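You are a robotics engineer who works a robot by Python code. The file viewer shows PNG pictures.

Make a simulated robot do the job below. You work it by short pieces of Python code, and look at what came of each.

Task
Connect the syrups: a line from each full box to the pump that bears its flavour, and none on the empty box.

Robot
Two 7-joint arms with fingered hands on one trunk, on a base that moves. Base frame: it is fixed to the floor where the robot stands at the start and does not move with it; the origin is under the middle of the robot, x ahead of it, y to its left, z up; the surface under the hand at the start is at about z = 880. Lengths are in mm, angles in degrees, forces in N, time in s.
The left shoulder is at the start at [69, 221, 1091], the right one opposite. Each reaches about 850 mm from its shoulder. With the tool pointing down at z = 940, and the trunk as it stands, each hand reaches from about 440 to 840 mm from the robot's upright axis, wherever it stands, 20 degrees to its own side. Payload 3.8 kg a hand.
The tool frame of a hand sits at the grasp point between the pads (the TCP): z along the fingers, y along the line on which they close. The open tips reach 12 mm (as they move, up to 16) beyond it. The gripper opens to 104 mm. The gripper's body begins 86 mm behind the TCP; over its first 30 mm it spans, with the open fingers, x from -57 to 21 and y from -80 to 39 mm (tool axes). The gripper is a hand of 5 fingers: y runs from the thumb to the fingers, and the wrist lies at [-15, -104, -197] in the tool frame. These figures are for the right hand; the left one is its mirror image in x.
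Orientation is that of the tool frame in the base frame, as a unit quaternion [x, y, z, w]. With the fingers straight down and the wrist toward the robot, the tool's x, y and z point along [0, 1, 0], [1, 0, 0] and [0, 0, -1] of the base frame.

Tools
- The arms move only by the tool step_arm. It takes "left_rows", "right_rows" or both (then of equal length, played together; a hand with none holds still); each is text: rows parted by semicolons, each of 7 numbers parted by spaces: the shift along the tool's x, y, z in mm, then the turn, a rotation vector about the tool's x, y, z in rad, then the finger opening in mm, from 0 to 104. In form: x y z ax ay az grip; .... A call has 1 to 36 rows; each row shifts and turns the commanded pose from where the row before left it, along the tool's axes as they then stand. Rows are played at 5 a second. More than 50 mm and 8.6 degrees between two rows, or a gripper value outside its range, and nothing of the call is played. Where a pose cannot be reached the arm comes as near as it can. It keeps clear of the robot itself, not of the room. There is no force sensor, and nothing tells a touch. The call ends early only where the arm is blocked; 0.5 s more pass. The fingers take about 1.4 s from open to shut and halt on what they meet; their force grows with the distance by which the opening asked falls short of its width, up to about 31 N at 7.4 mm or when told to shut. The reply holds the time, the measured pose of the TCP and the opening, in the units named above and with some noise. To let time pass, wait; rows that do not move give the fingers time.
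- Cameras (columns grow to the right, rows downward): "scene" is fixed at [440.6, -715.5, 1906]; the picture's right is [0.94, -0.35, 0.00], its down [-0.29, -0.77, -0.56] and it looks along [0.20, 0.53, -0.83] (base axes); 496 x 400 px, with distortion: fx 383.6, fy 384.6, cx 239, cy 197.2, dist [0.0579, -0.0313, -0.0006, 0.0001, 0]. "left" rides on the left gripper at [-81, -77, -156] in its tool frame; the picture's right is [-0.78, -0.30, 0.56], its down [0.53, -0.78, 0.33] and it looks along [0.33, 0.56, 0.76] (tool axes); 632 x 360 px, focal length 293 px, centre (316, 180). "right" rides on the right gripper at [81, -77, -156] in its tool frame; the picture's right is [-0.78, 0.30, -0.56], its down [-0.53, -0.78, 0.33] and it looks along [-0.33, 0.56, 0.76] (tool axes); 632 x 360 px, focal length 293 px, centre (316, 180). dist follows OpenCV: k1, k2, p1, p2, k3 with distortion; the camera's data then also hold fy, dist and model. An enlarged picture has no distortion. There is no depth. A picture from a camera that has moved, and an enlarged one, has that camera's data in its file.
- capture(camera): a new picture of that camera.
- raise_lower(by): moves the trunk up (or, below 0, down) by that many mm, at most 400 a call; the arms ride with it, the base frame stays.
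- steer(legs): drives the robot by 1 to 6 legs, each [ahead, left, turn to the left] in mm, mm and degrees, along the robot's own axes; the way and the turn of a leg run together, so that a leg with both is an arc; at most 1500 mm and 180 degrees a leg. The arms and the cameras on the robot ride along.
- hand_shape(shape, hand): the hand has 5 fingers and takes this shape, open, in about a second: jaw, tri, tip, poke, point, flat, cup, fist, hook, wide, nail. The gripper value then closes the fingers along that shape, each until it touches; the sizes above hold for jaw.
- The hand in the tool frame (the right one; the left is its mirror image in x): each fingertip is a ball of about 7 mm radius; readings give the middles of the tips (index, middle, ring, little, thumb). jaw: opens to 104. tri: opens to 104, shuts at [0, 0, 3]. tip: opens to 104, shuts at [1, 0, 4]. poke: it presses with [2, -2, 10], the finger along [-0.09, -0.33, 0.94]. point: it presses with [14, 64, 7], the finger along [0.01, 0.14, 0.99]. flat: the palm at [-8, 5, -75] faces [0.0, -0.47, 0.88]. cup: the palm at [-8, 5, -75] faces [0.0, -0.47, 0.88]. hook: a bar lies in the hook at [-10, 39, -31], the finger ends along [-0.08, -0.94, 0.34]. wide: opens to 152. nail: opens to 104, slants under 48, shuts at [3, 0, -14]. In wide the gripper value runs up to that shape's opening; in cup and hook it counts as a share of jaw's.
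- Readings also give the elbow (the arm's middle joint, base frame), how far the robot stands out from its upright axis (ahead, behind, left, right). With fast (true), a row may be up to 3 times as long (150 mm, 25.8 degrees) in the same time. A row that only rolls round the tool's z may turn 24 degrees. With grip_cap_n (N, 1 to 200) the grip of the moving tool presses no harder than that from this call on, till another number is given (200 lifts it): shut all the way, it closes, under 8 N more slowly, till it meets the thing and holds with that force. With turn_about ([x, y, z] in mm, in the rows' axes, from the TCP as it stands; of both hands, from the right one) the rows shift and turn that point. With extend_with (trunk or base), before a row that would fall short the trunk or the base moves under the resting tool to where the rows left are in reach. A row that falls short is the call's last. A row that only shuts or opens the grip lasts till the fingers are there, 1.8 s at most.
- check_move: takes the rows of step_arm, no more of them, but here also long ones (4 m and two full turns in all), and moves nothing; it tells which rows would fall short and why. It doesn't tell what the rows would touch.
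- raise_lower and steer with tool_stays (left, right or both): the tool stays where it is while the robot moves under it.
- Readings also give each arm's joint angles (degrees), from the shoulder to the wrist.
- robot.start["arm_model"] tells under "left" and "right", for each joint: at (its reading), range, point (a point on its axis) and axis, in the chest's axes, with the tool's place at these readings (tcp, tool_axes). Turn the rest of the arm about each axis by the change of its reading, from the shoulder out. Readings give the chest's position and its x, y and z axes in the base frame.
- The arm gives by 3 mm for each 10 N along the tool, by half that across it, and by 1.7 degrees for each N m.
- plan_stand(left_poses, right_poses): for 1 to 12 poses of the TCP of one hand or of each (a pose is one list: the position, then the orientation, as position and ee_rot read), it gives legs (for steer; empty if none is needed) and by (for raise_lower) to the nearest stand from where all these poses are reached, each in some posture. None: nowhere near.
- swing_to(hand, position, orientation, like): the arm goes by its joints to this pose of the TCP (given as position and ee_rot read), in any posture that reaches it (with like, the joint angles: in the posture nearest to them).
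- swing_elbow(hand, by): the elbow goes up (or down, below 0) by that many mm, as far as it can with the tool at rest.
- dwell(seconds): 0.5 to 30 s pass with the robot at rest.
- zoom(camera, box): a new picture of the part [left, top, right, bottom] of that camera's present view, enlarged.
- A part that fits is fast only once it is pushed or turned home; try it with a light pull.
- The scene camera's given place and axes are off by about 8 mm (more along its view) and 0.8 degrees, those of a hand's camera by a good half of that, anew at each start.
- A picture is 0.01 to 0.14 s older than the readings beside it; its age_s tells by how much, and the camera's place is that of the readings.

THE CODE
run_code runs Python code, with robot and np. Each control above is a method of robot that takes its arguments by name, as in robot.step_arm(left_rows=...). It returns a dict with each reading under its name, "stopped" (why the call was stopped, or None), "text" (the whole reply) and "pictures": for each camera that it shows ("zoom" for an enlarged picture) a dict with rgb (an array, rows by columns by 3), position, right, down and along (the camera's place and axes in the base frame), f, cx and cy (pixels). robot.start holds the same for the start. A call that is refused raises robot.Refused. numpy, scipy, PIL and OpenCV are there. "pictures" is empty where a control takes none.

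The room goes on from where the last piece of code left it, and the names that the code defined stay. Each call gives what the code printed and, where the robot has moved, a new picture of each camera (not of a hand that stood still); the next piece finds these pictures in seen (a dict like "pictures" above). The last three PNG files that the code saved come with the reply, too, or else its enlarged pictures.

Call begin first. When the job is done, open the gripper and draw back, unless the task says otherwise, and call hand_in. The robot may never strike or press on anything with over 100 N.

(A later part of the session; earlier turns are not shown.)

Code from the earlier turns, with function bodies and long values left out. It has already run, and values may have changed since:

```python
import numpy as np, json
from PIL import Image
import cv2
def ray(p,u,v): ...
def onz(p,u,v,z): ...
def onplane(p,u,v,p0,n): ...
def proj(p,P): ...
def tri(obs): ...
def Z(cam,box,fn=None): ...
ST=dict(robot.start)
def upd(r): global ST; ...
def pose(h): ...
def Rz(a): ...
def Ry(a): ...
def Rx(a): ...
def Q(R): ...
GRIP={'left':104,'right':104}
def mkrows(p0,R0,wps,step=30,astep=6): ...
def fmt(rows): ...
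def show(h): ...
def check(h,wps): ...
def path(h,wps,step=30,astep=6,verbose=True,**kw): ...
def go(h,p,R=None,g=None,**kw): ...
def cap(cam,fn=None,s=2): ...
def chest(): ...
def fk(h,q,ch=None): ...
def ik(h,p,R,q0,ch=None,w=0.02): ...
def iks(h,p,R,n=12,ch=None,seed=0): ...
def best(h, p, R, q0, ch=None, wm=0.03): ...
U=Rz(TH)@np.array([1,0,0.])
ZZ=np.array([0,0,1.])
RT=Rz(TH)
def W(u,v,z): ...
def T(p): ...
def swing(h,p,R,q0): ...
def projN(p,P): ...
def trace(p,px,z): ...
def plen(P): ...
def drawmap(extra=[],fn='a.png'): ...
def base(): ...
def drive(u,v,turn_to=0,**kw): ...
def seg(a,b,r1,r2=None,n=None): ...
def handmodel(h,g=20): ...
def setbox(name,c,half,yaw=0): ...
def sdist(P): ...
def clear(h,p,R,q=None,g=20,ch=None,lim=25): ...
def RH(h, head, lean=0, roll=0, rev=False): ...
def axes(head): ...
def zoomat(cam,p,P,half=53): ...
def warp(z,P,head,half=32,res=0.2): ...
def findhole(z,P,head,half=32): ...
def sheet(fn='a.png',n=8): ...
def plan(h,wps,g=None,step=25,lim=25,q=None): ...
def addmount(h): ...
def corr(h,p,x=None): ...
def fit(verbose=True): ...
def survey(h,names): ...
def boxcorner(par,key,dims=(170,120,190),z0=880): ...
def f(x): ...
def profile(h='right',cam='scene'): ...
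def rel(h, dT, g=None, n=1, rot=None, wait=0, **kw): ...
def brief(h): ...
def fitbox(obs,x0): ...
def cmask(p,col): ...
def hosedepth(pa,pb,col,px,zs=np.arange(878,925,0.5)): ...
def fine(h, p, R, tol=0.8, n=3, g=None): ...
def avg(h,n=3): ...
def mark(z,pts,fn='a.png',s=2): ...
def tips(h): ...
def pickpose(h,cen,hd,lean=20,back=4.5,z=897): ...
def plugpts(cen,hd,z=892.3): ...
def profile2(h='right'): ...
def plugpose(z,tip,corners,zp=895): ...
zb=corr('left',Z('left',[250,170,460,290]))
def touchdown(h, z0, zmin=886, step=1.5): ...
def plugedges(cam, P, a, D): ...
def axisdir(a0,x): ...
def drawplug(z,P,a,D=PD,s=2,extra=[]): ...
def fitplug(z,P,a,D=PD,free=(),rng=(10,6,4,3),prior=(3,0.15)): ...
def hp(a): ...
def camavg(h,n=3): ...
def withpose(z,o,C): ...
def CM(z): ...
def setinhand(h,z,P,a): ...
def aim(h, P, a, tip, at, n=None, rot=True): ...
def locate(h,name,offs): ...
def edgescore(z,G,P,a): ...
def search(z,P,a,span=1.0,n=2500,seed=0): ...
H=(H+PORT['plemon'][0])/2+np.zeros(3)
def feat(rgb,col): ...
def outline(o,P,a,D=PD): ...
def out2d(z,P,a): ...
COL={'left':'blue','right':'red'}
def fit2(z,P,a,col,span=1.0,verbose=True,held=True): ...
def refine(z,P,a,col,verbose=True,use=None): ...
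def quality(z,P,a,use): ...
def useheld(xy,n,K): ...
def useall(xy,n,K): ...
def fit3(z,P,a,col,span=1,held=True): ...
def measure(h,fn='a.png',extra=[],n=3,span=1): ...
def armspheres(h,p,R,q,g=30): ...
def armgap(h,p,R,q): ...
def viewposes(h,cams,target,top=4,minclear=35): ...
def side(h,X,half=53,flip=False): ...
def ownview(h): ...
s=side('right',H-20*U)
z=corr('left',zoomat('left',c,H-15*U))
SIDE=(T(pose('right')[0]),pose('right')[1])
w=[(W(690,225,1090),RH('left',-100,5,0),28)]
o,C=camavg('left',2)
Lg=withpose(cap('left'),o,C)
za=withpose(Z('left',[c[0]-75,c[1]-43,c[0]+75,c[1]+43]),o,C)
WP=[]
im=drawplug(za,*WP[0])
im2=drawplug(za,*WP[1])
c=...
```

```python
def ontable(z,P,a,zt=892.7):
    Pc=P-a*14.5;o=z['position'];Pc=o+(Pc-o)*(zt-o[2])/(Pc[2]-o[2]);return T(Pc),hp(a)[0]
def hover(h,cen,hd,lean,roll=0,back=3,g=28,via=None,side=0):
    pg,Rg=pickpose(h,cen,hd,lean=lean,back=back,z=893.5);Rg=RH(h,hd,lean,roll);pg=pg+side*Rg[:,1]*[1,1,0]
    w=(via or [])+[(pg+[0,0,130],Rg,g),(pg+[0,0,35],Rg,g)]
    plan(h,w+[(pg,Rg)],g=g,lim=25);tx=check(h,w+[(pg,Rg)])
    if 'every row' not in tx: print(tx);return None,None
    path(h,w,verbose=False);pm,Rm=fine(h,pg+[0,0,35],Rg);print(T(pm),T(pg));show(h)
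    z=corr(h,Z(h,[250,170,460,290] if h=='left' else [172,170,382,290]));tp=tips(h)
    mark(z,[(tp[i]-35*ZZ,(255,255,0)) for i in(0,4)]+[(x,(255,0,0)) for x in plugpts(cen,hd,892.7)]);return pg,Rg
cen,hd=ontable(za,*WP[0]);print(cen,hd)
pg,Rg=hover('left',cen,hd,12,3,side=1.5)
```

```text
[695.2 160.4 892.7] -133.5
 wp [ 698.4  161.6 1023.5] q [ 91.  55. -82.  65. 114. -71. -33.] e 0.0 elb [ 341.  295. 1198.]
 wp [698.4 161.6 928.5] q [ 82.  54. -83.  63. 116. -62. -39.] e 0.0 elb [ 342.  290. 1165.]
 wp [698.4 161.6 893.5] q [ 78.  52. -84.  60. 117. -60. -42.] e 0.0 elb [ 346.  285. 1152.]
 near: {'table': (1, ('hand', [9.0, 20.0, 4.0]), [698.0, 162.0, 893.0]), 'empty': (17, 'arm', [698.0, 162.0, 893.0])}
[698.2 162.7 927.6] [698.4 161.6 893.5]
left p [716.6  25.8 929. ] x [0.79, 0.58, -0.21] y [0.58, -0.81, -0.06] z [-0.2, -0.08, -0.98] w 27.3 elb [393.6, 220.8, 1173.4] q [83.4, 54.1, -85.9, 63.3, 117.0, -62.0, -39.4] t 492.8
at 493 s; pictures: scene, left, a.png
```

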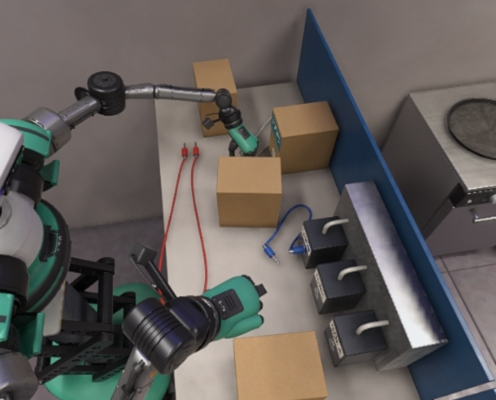

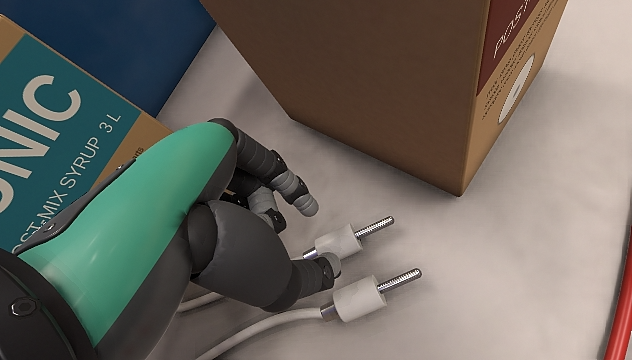

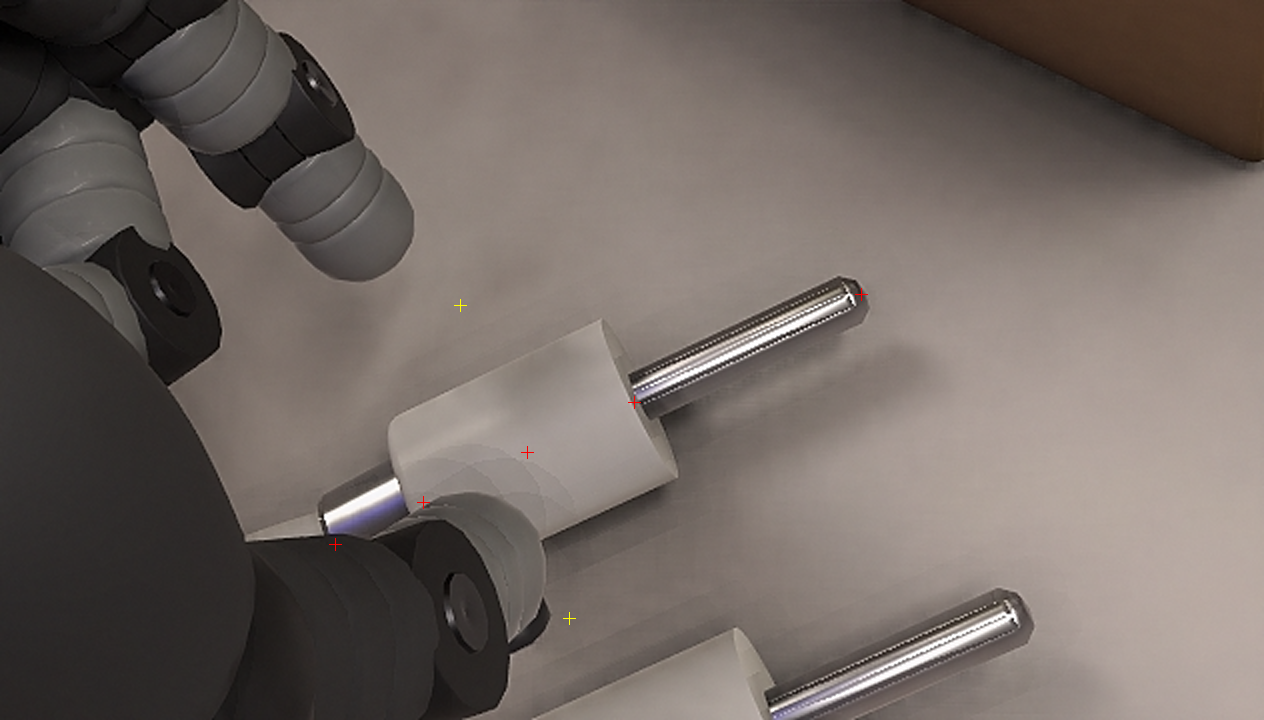

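```python
def grab(h,pg,col,zt=892.5,cap1=12,cap2=24):
    pm,_=avg(h,2);d=T(pg-pm);rel(h,[d[0],d[1],900-pm[2]],n=5,wait=2);pm,_=avg(h,2);print('low',T(pm))
    rel(h,[0,0,zt-pm[2]],n=3,wait=1);pm,_=avg(h,2);print('touch',T(pm))
    upd(robot.step_arm(**{h+'_rows':'0 0 0 0 0 0 0; 0 0 0 0 0 0 0'},grip_cap_n=cap1));GRIP[h]=0;print('w',ST[h+'_width'])
    rel(h,[0,0,12],n=3,wait=1);print('w',ST[h+'_width'])
    upd(robot.step_arm(**{h+'_rows':'0 0 0 0 0 0 0; 0 0 0 0 0 0 0'},grip_cap_n=cap2));upd(robot.dwell(seconds=1));print('w',ST[h+'_width'],ST[h+'_fingertips'][0],ST[h+'_fingertips'][4])
    COL[h]=col
def guess(h,hd,front=17):
    c=corr(h,cap(h));p,R=pose(h);a=RT@Rz(hd)@np.array([1.,0,0]);setinhand(h,c,p+a*front+R@np.array([0,-1.7,1]),a)
grab('left',pg,'white');guess('left',hd)
P,a,z=measure('left')
```

```text
low [697.7 162.3 900.8]
touch [697.3 162.  892.7]
w 18.0
w 18.2
w 17.6 [-0.2, 16.5, 4.5] [0.1, -13.9, 2.2]
 q 59.8 fit n 66 in 51 med 0.28; front [683.8 147.5 904.5] tip [663.4 126.3 904.6] head,pitch (-133.9, 0.2) w 17.6
at 504 s; pictures: scene, left, a.png
```

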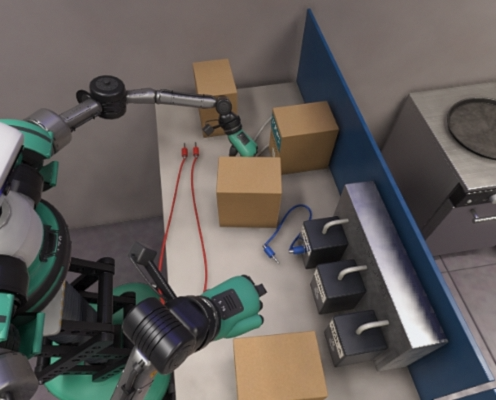

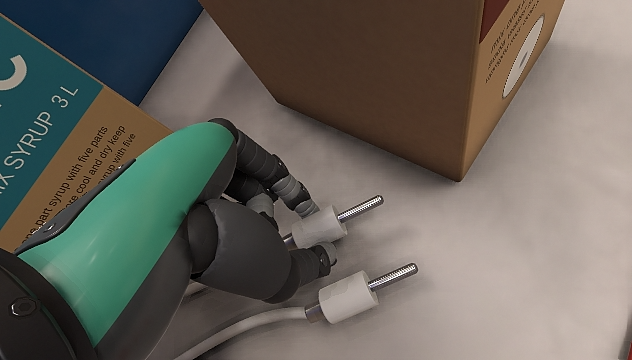

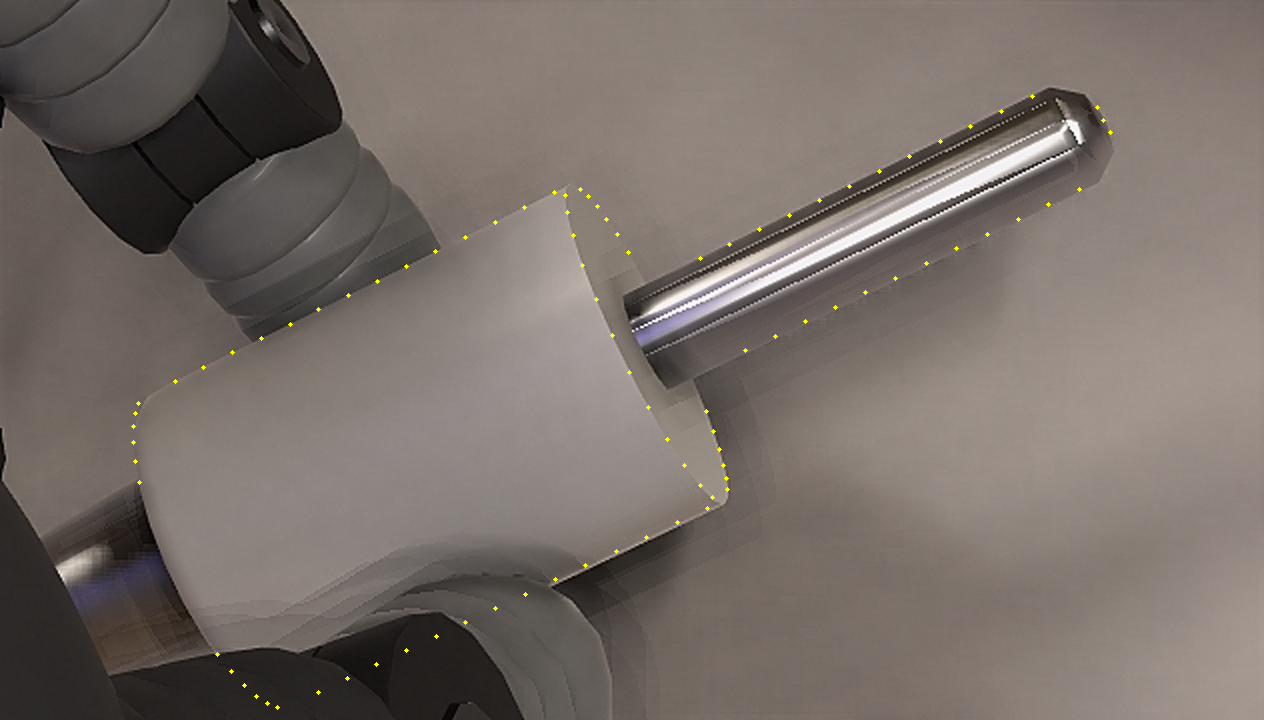

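```python
Ri=RH('left',0,12,22)
w=[(W(695,175,990),Rg),(W(690,200,1010),RH('left',-90,12,10)),(W(690,205,1010),RH('left',-40,12,20)),(W(690,200,975),Ri)]
plan('left',w+[(W(750,197,935),Ri),(W(803,197,926),Ri)],g=20,lim=30);tx=check('left',w+[(W(750,197,935),Ri),(W(803,197,926),Ri)]);print(tx)
if 'every row' in tx:
    path('left',w,step=15,astep=5)
    P,a,z=measure('left');Lh=withpose(cap('left','b.png'),z['position'],CM(z))
```

```text
wp [695. 175. 990.] q [ 88.  57. -83.  65. 116. -68. -36.] e 0.0 elb [ 336.  300. 1189.]
 wp [ 690.  200. 1010.] q [ 96.  66. -90.  83.  92. -62.  22.] e 0.0 elb [ 299.  326. 1209.]
 wp [ 690.  205. 1010.] q [ 99.  63. -93.  86.  78. -77.  81.] e 0.0 elb [ 313.  317. 1217.]
 wp [690. 200. 975.] q [ 97.  58. -95.  86.  73. -85. 126.] e 0.0 elb [ 332.  304. 1210.]
 wp [750. 197. 935.] q [ 92.  45. -96.  65.  73. -79. 119.] e 0.0 elb [ 379.  257. 1193.]
 wp [803. 197. 926.] q [ 90.  29. -94.  37.  76. -76. 107.] e 0.0 elb [ 421.  187. 1182.]
 near: {'tonic': (0, ('hand', [-9.0, 16.0, 4.0]), [803.0, 197.0, 926.0]), 'table': (29, ('hand', [9.0, 16.0, 4.0]), [803.0, 197.0, 926.0])}
every row is in reach
left fingertips at the last pose, as now bent (base frame): [[829.0, 56.0, 915.0], [810.0, 65.0, 977.0], [792.0, 68.0, 982.0], [780.0, 70.0, 985.0], [824.0, 29.0, 928.0]]
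err [ 0.8  1.6 -0.4] 0.4
left p [716.2  67.5 974.6] x [-0.98, 0.11, -0.19] y [0.17, 0.91, -0.38] z [0.13, -0.4, -0.91] w 10.4 elb [384.7, 234.6, 1217.6] q [101.8, 57.9, -100.9, 85.9, 76.0, -84.1, 125.7] t 511.8
 q 26.4 fit n 20 in 13 med 0.56; front [700.1 200.1 977.8] tip [729.4 201.9 975. ] head,pitch (3.5, -5.5) w 8.9
at 513 s; pictures: scene, left, a.png, b.png
```

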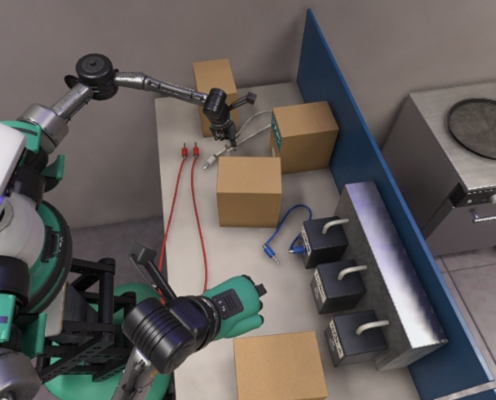

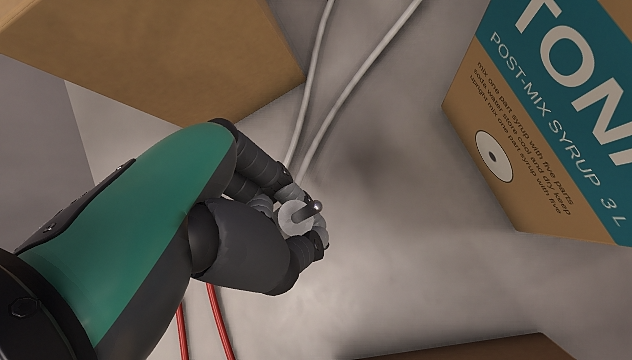

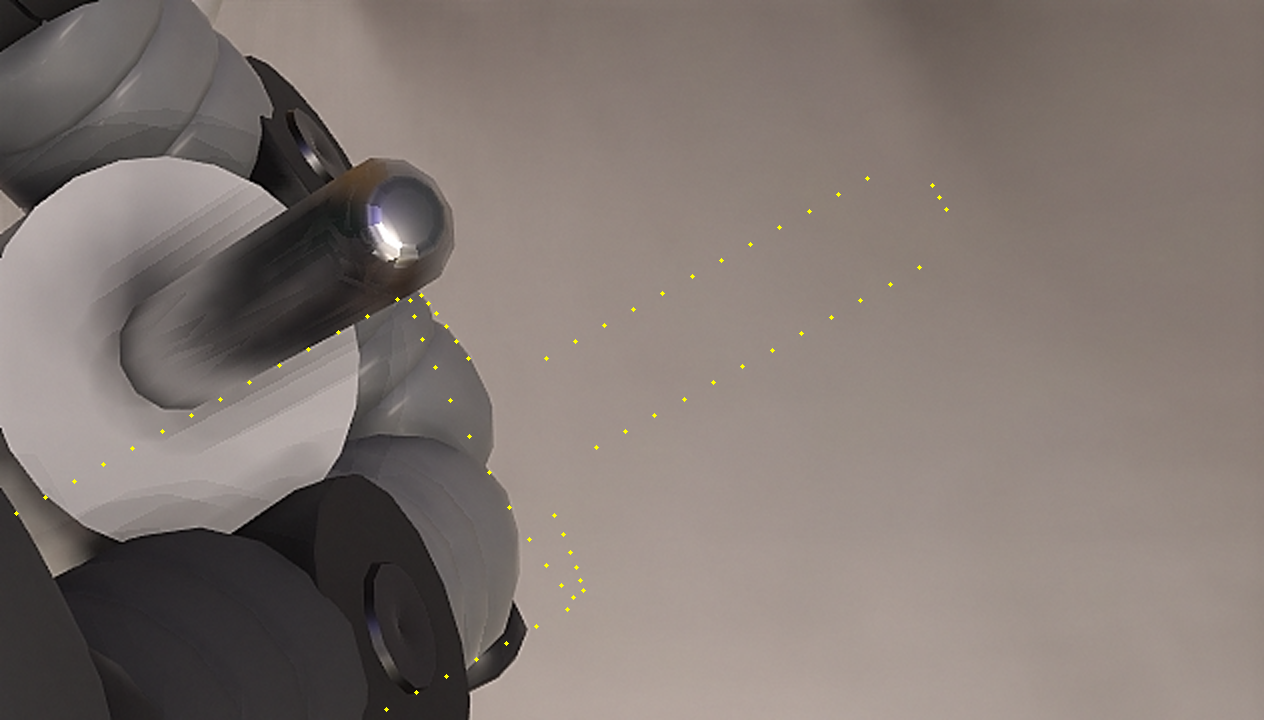

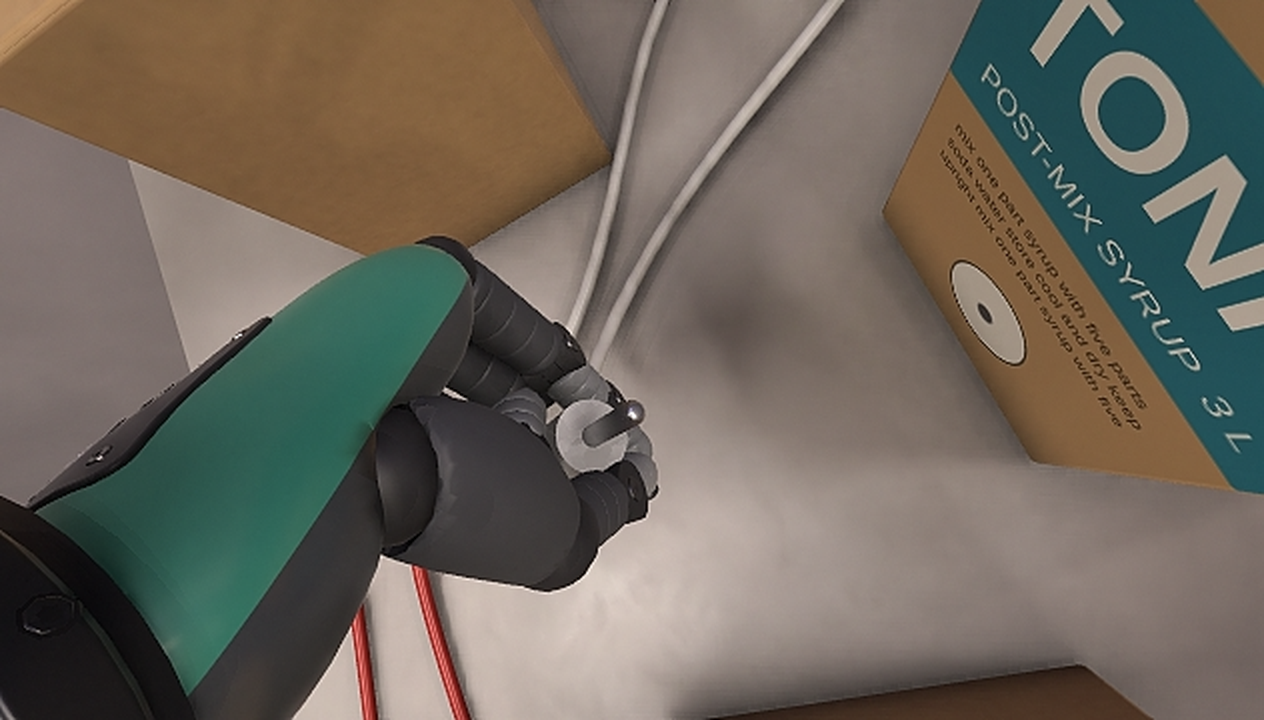

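```python
R0_=RH('left',0,0,5)
w=[(W(680,215,960),R0_),(W(675,215,915),R0_)]
plan('left',w,g=30,lim=30);path('left',w,step=10)
rel('left',[8,0,-8],n=2,wait=1)
i1=Z('left',[240,150,420,290])
upd(robot.step_arm(left_rows='0 0 0 0 0 0 24',grip_cap_n=200));GRIP['left']=24
rel('left',[15,0,0],n=3,g=32);i2=Z('left',[240,150,420,290])
rel('left',[5,0,60],n=5,wait=2)
Image.fromarray(np.hstack([i1['rgb'],i2['rgb']])).save('a.png')
```

```text
wp [680. 215. 960.] q [ 103.   47. -107.   79.   70.  -96.  121.] e 0.0 elb [ 371.  266. 1221.]
 wp [675. 215. 915.] q [  99.   47. -109.   79.   69.  -92.  124.] e 0.0 elb [ 372.  265. 1204.]
 near: {'table': (23, ('hand', [-9.0, 21.0, 4.0]), [675.0, 215.0, 915.0]), 'cola': (0, 'arm', [675.0, 215.0, 915.0])}
err [ 0.7  2.5 -2.4] 0.3
left p [704.2  86.  912.6] x [-0.98, 0.19, -0.0] y [0.19, 0.98, -0.08] z [-0.01, -0.08, -1.0] w 6.5 elb [415.5, 192.0, 1202.9] q [98.2, 47.1, -108.6, 78.7, 68.2, -92.0, 124.1] t 515.6
at 521 s; pictures: scene, left, a.png
```

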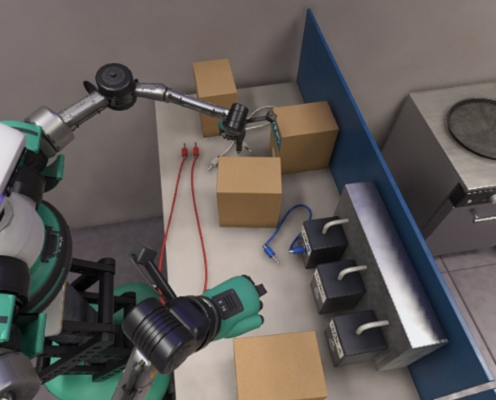

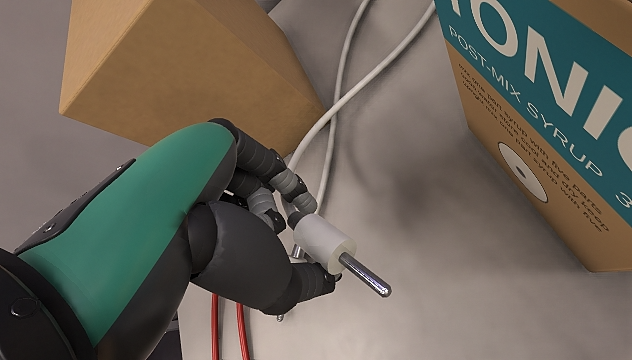

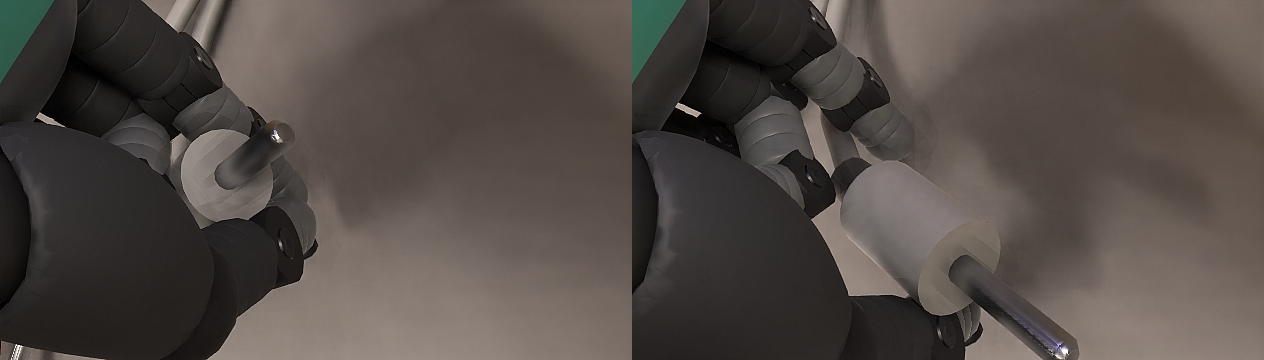

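```python
R0_=RH('left',-20,0,12)
w=[(W(700,225,945),R0_),(W(700,225,912),R0_)]
plan('left',w,g=70,lim=30);path('left',w,step=10)
i1=Z('left',[220,130,440,310])
upd(robot.step_arm(left_rows='0 0 0 0 0 0 50; 0 0 0 0 0 0 75'));GRIP['left']=75
i2=Z('left',[220,130,440,310])
rel('left',[0,0,20],n=3,wait=1);i3=Z('left',[220,130,440,310])
Image.fromarray(np.vstack([i1['rgb'],i2['rgb'],i3['rgb']])).save('a.png')
```

```text
wp [700. 225. 945.] q [ 100.   51. -104.   76.   70.  -83.   98.] e 0.0 elb [ 358.  280. 1210.]
 wp [700. 225. 912.] q [  96.   51. -105.   75.   69.  -80.   99.] e 0.0 elb [ 361.  277. 1198.]
 near: {'table': (14, ('hand', [-9.0, 41.0, 4.0]), [700.0, 225.0, 912.0])}
err [ 0.3 -2.7 -3.9] 0.4
left p [730.2  85.9 908.1] x [-0.86, 0.52, 0.0] y [0.51, 0.84, -0.2] z [-0.11, -0.17, -0.98] w 33.4 elb [406.7, 202.7, 1198.6] q [95.3, 49.9, -104.3, 74.6, 68.4, -80.0, 99.6] t 523.3
at 526 s; pictures: scene, left, a.png
```

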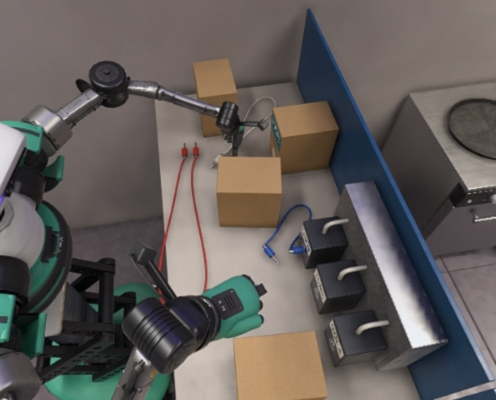

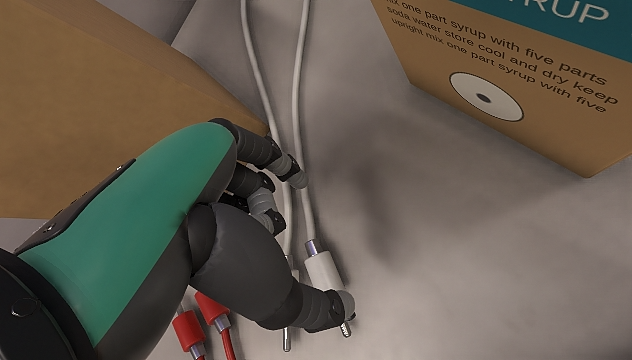

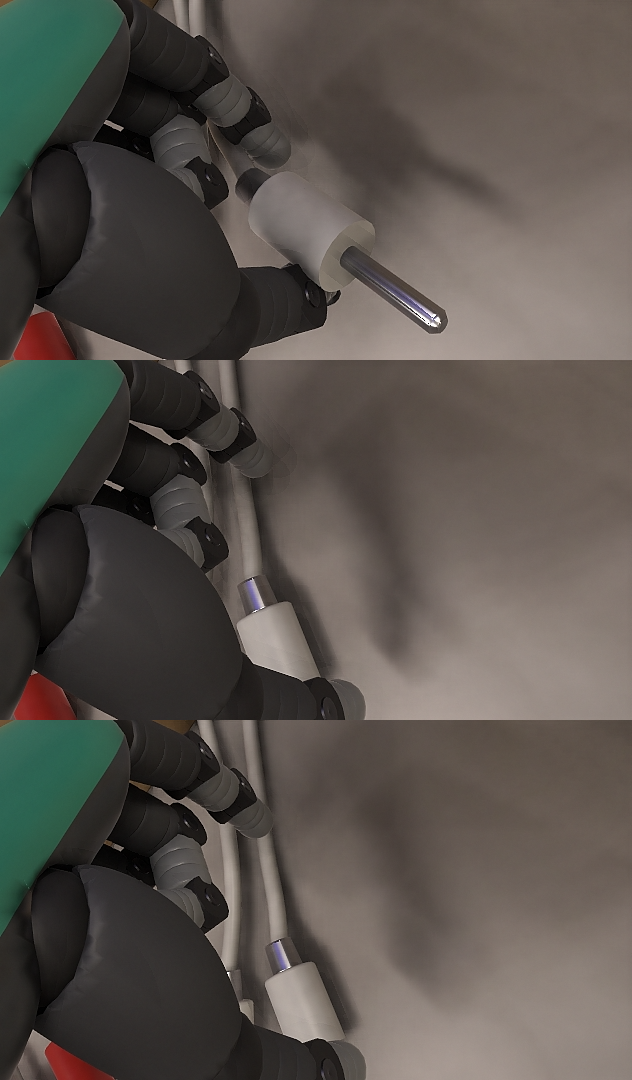

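```python
w=[(W(700,225,1020),R0_),(W(690,235,1070),RH('left',-95,5,5),32)]
plan('left',w,lim=30);path('left',w,verbose=False);o,C=camavg('left',2)
Lg=withpose(cap('left'),o,C);c=proj(Lg,W(672,180,892))
za=withpose(Z('left',[c[0]-90,c[1]-51,c[0]+90,c[1]+51],'a.png'),o,C)
print('cola bNL now',proj(Lg,W(627,94,882)))
```

```text
wp [ 700.  225. 1020.] q [ 108.   51. -103.   76.   74.  -90.   94.] e 0.0 elb [ 354.  280. 1239.]
 wp [ 690.  235. 1070.] q [108.  68. -95.  83.  92. -65.  12.] e 0.0 elb [ 285.  331. 1229.]
 near: {}
cola bNL now [548.9 238.8]
at 530 s; pictures: scene, left, a.png
```

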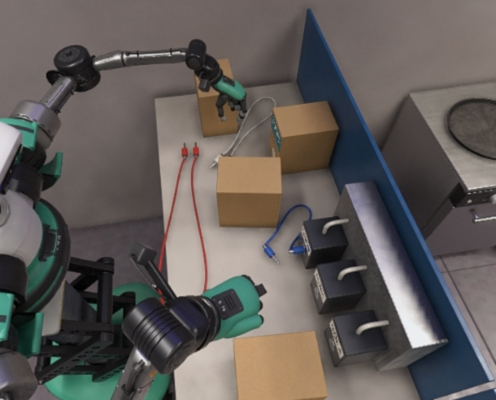

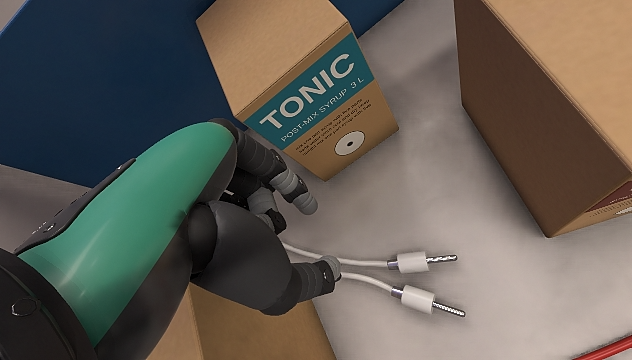

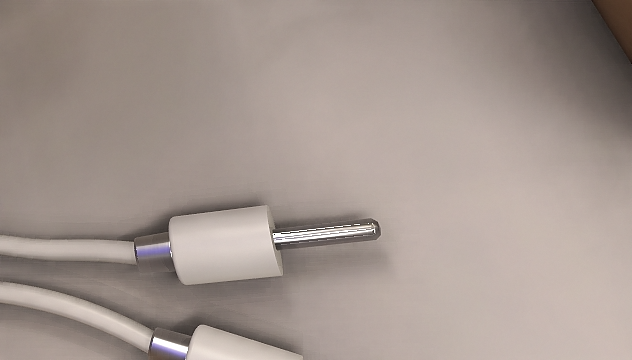

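```python
def tableplug(z,tip,rear,col):
    t=onz(z,*tip,893);r=onz(z,*rear,893);a=(t-r)/np.linalg.norm(t-r)
    P,a=fit3(z,t-a*29.5,a,col,span=0,held=False);Image.fromarray(drawplug(z,P,a)).save('b.png');print(T(P),hp(a));return ontable(z,P,a)
cen,hd=tableplug(za,(380,229),(175,249),'white');print(cen,hd)
upd(robot.hand_shape(shape='tri',hand='left'));upd(robot.step_arm(left_rows='0 0 0 0 0 0 31'));GRIP['left']=31
for lean,roll in[(7,0),(7,3),(7,6)]:
    R=RH('left',hd,lean,roll);p=W(cen[0],cen[1],894);q,e=ik('left',p,R,ST['left_joint angles']);print(lean,roll,q.round(),{k:v for k,v in clear('left',p,R,q,g=28,lim=30).items() if k!='table'})
```

```text
q 91.4 fit n 89 in 78 med 0.24;[662.8 200.2 896.2] (-113.2, -2.1)
[669.1 214.  892.7] -113.2
7 0 [ 82.  70. -93.  83. 105. -40. -18.] {'empty': (-5, 'arm')}
7 3 [ 83.  68. -93.  81. 104. -43. -16.] {'empty': (0, 'arm')}
7 6 [ 84.  66. -93.  79. 103. -47. -14.] {'empty': (5, 'arm')}
at 533 s; pictures: scene, b.png
```

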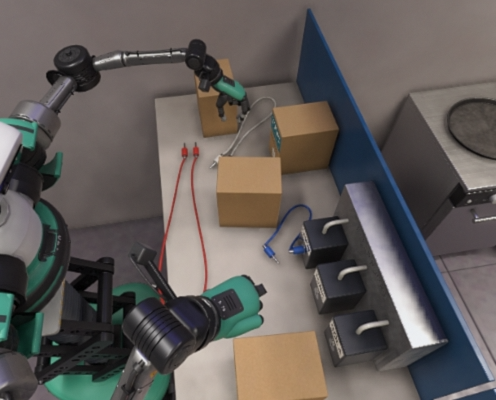

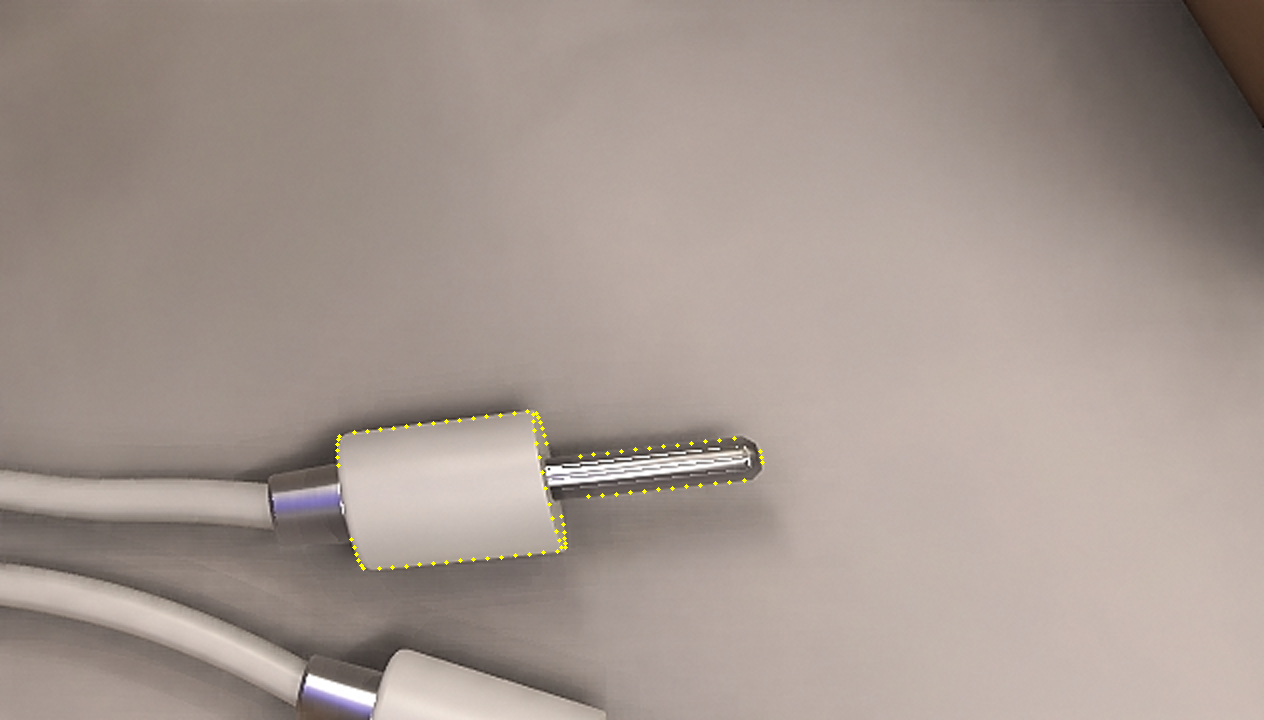

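```python
def clear(h,p,R,q=None,g=20,ch=None,lim=25):
    S=handmodel(h,g);P=np.c_[(S[:,:3]@R.T+p)@RT,S[:,3]];n=len(P)
    if q is not None:
        pts=fk(h,q,ch)[2]@RT
        A=np.array(seg(pts[1],pts[3],50,50)+seg(pts[3],pts[5],40,28)+[np.r_[pts[3],72],np.r_[pts[5],49]])
        P=np.vstack([P,A])
    o=sdist(P)
    return {k:(int(d.min()),('hand',S[d.argmin(),:3].round().tolist()) if d.argmin()<n else 'arm') for k,d in o.items() if d.min()<lim}
def hover(h,cen,hd,lean,roll=0,back=3,g=28,via=None,side=0):
    pg,Rg=pickpose(h,cen,hd,lean=lean,back=back,z=893.5);Rg=RH(h,hd,lean,roll);pg=pg+side*Rg[:,1]*[1,1,0]
    w=(via or [])+[(pg+[0,0,130],Rg,g),(pg+[0,0,35],Rg,g)]
    plan(h,w+[(pg,Rg)],g=g,lim=25);tx=check(h,w+[(pg,Rg)])
    if 'every row' not in tx: print(tx);return None,None
    path(h,w,verbose=False);pm,Rm=fine(h,pg+[0,0,35],Rg);print(T(pm),T(pg));show(h)
    z=corr(h,Z(h,[250,170,460,290] if h=='left' else [172,170,382,290]));tp=tips(h)
    mark(z,[(tp[i]-35*ZZ,(255,255,0)) for i in((0,1,4) if ST[h+'_shape']=='tri' else(0,4))]+[(x,(255,0,0)) for x in plugpts(cen,hd,892.7)]);return pg,Rg
pg,Rg=hover('left',cen,hd,7,1,back=2.5,g=29,side=2.5)
```

```text
wp [ 672.4  215.3 1023.5] q [ 96.  72. -90.  85. 104. -57. -11.] e 0.0 elb [ 269.  340. 1210.]
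 wp [672.4 215.3 928.5] q [ 87.  70. -93.  83. 105. -45. -15.] e 0.0 elb [ 275.  336. 1188.]
 wp [672.4 215.3 893.5] q [ 83.  69. -94.  81. 106. -41. -18.] e 0.0 elb [ 281.  333. 1178.]
 near: {'table': (2, ('hand', [9.0, 20.0, 4.0]), [672.0, 215.0, 893.0]), 'empty': (7, 'arm', [672.0, 215.0, 893.0])}
[673.1 216.1 928.2] [672.4 215.3 893.5]
left p [701.9  84.3 928.4] x [0.56, 0.82, -0.12] y [0.83, -0.56, -0.02] z [-0.08, -0.08, -0.99] w 27.2 elb [336.2, 281.6, 1182.4] q [89.1, 71.2, -94.2, 84.6, 104.1, -45.9, -14.4] t 541.8
at 542 s; pictures: scene, left, a.png
```

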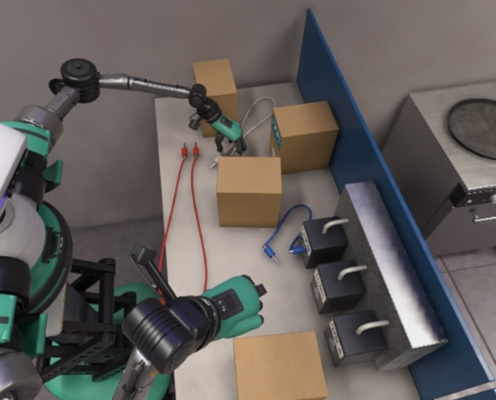

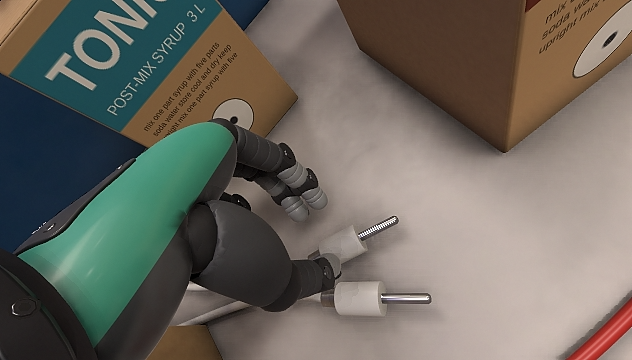

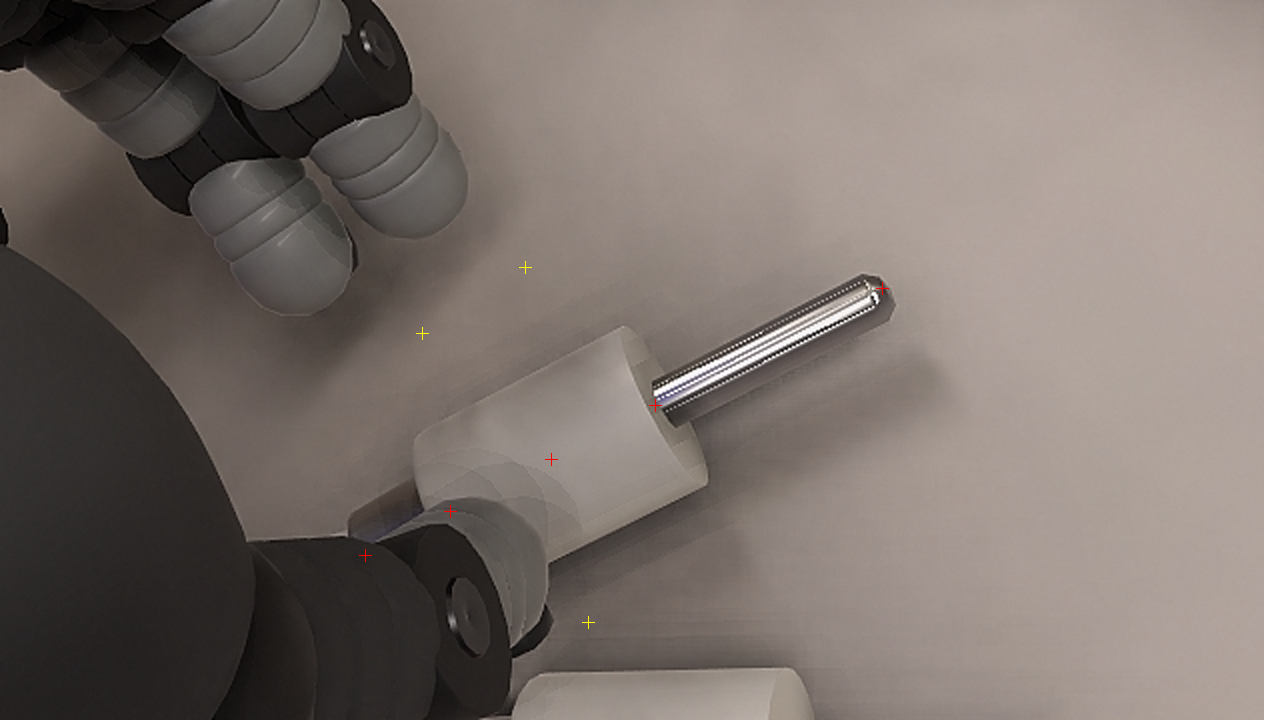

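```python
grab('left',pg,'white',zt=893.3,cap1=12,cap2=12);print(ST['left_fingertips']);guess('left',hd)
P,a,z=measure('left')
upd(robot.dwell(seconds=4));P,a,z=measure('left',span=0,fn='b.png')
```

```text
low [671.1 213.7 901.6]
touch [672.  214.8 894. ]
w 14.8
w 14.8
w 14.8 [-8.4, 13.6, 4.4] [0.3, -15.5, 3.4]
[[-8.4, 13.6, 4.4], [9.8, 15.5, 4.0], [25.4, -4.6, -65.7], [37.1, -4.6, -71.3], [0.3, -15.5, 3.4]]
 q 66.4 fit n 69 in 51 med 0.26; front [663.  201.3 905. ] tip [650.3 174.7 904.5] head,pitch (-115.5, -0.9) w 14.8
 q 66.8 fit n 70 in 55 med 0.3; front [663.1 200.8 904.9] tip [651.  173.9 904.4] head,pitch (-114.3, -1.0) w 14.7
at 559 s; pictures: scene, left, a.png, b.png
```

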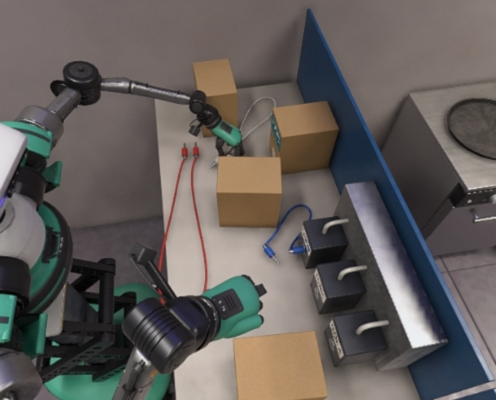

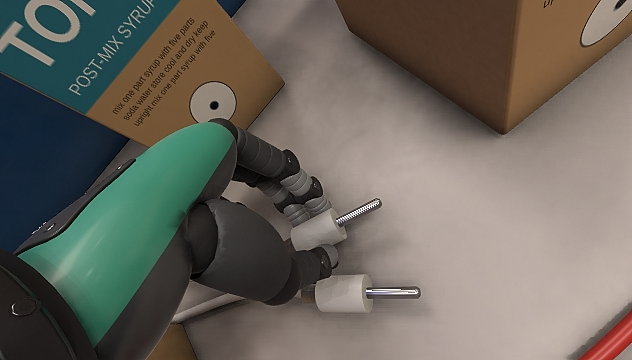

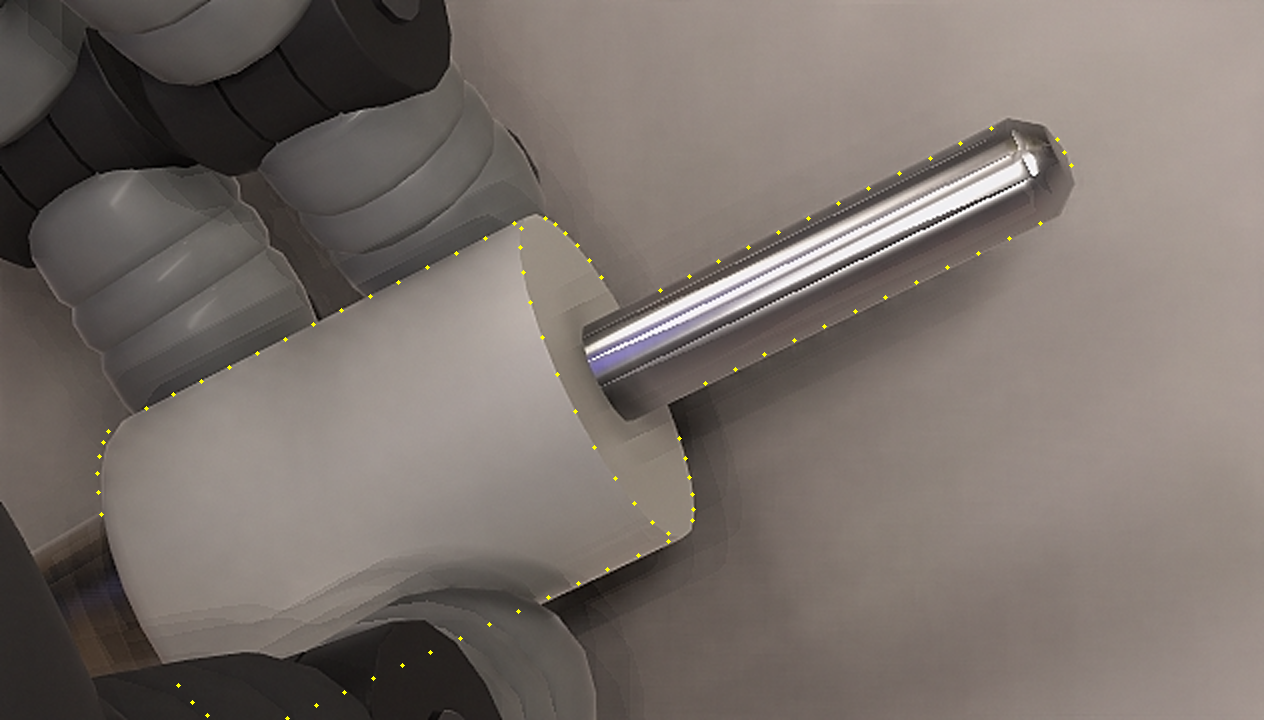

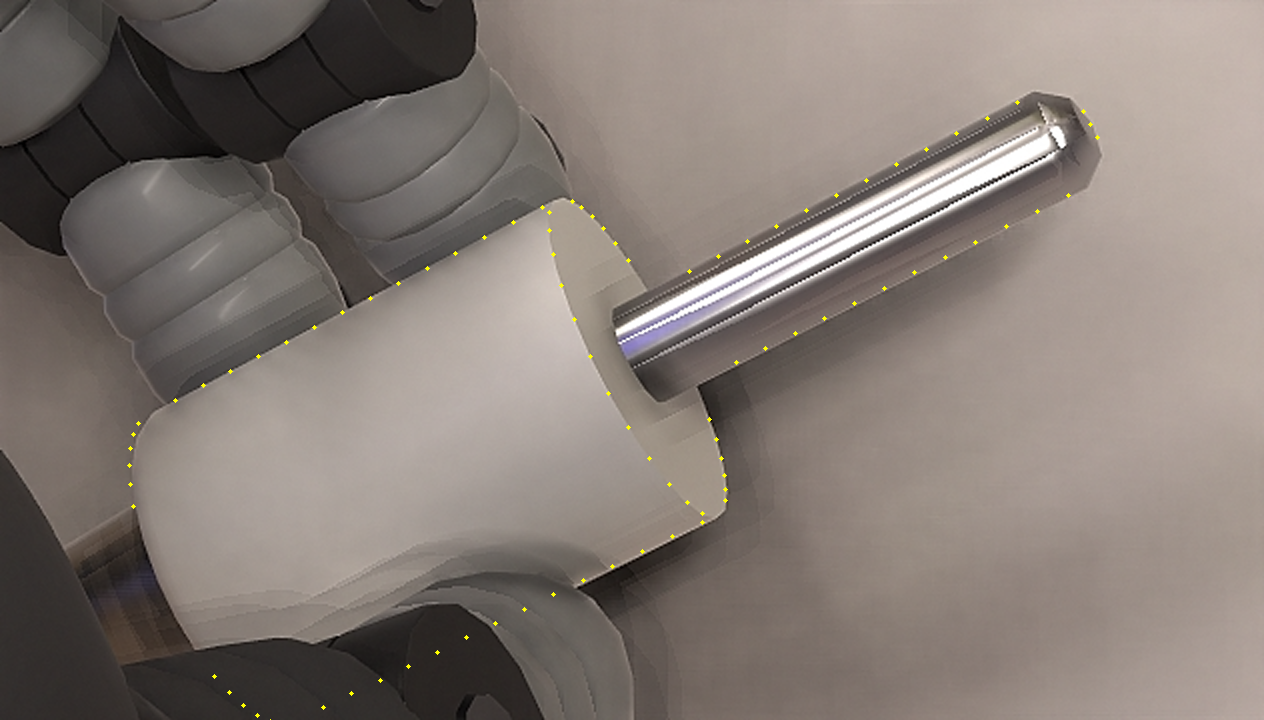

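```python
upd(robot.step_arm(left_rows='0 0 0 0 0 0 0; 0 0 0 0 0 0 0',grip_cap_n=16))
Ri=RH('left',0,7,22)
w=[(W(680,212,930),RH('left',-110,7,10)),(W(695,205,938),RH('left',-60,7,18)),(W(705,200,938),Ri)]
plan('left',w+[(W(750,197,930),Ri),(W(803,197,926),Ri)],g=20,lim=30);tx=check('left',w+[(W(750,197,935),Ri),(W(803,197,926),Ri)]);print(tx)
path('left',w[:2],step=10,astep=4)
P,a,z=measure('left',n=2)
```

```text
wp [680. 212. 930.] q [ 92.  64. -95.  78. 100. -56.  -7.] e 0.0 elb [ 306.  322. 1186.]
 wp [695. 205. 938.] q [  97.   59. -100.   80.   80.  -66.   58.] e 0.0 elb [ 327.  308. 1199.]
 wp [705. 200. 938.] q [  98.   52. -101.   76.   78.  -83.  120.] e 0.0 elb [ 358.  282. 1202.]
 wp [750. 197. 930.] q [  96.   41. -100.   59.   79.  -81.  113.] e 0.0 elb [ 392.  242. 1194.]
 wp [803. 197. 926.] q [ 91.  19. -98.  17.  82. -78.  95.] e 0.1 elb [ 438.  136. 1175.]
 near: {'tonic': (1, ('hand', [-9.0, 16.0, 4.0]), [803.0, 197.0, 926.0]), 'table': (29, ('hand', [9.0, 16.0, 4.0]), [803.0, 197.0, 926.0])}
every row is in reach
left fingertips at the last pose, as now bent (base frame): [[837.0, 50.0, 918.0], [821.0, 53.0, 915.0], [797.0, 66.0, 985.0], [785.0, 69.0, 988.0], [823.0, 25.0, 929.0]]
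err [ 0.9 -1.3  0.2] 0.1
left p [722.1  68.6 938.2] x [-0.36, 0.92, -0.12] y [0.9, 0.31, -0.31] z [-0.25, -0.22, -0.94] w 14.3 elb [378.1, 240.8, 1201.7] q [97.7, 59.3, -100.8, 80.6, 80.3, -65.5, 58.2] t 562.8
 q 72.9 fit n 70 in 64 med 0.28; front [701.7 187.2 937.7] tip [714.4 160.7 935.4] head,pitch (-64.2, -4.6) w 14.2
at 564 s; pictures: scene, left, a.png
```

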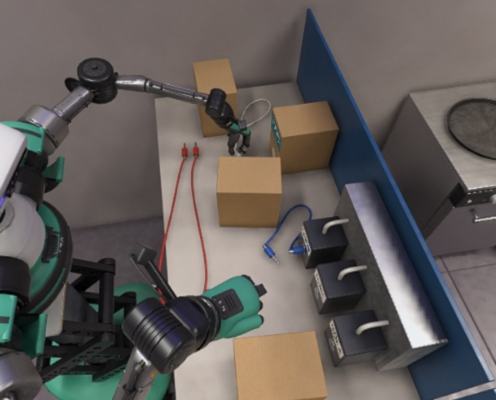

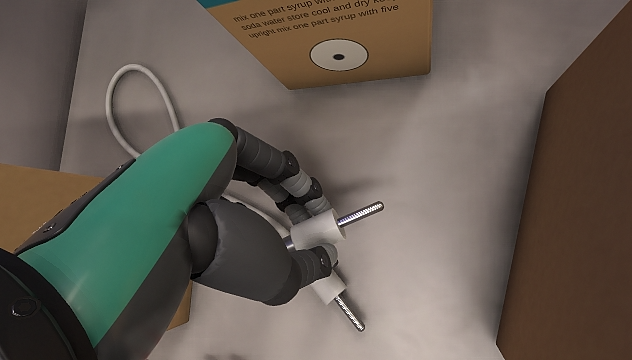

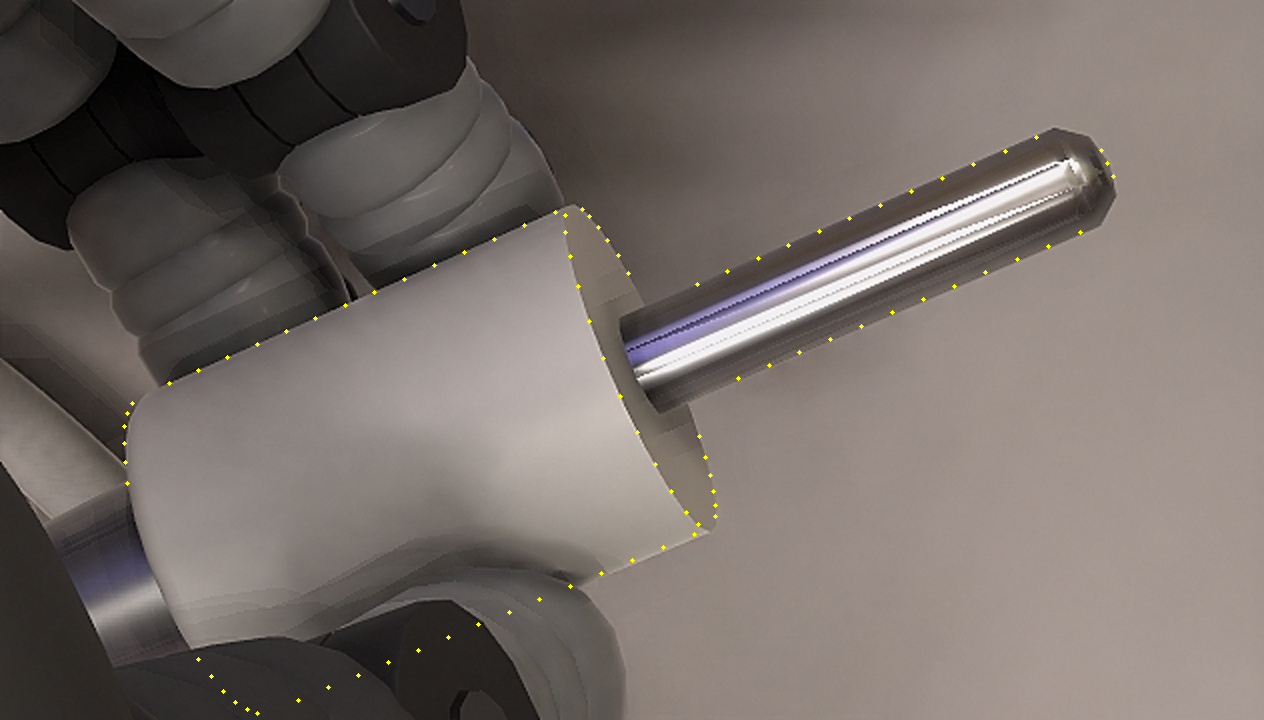

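```python
Lk=withpose(cap('left'),z['position'],CM(z));zk=withpose(Z('left',[270,20,450,120],'c.png'),z['position'],CM(z))
A_,B_=T(onz(Lk,290,89,882)),T(onz(Lk,431,73,882));print(A_,B_,np.degrees(np.arctan2(B_[0]-A_[0],A_[1]-B_[1])))
path('left',w[2:],step=10,astep=4)
P,a,z=measure('left',n=2)
H=locate('left','tonic',[(0,0,0),(-45,0,0),(-20,35,15),(25,0,5),(0,0,0)]);sheet('b.png')
```

```text
[822.4 255.6 882. ] [821.7 133.2 882. ] -0.3395097649111068
err [-0.5  0.7 -1. ] 0.5
left p [729.6  63.8 937. ] x [-0.98, 0.15, -0.12] y [0.18, 0.91, -0.38] z [0.05, -0.39, -0.92] w 14.2 elb [403.3, 211.0, 1200.6] q [98.0, 52.3, -101.1, 76.7, 77.6, -82.7, 119.6] t 568.0
 q 63.5 fit n 69 in 55 med 0.29; front [720.5 195.7 933.9] tip [748.7 189.6 927.9] head,pitch (-12.2, -11.8) w 14.2
tonic was [821.1 197.5 926.2] now [820.2 196.  925.2] [0.4, 1.3, 1.2, 0.6, 0.8]
at 582 s; pictures: scene, left, c.png, a.png, b.png
```

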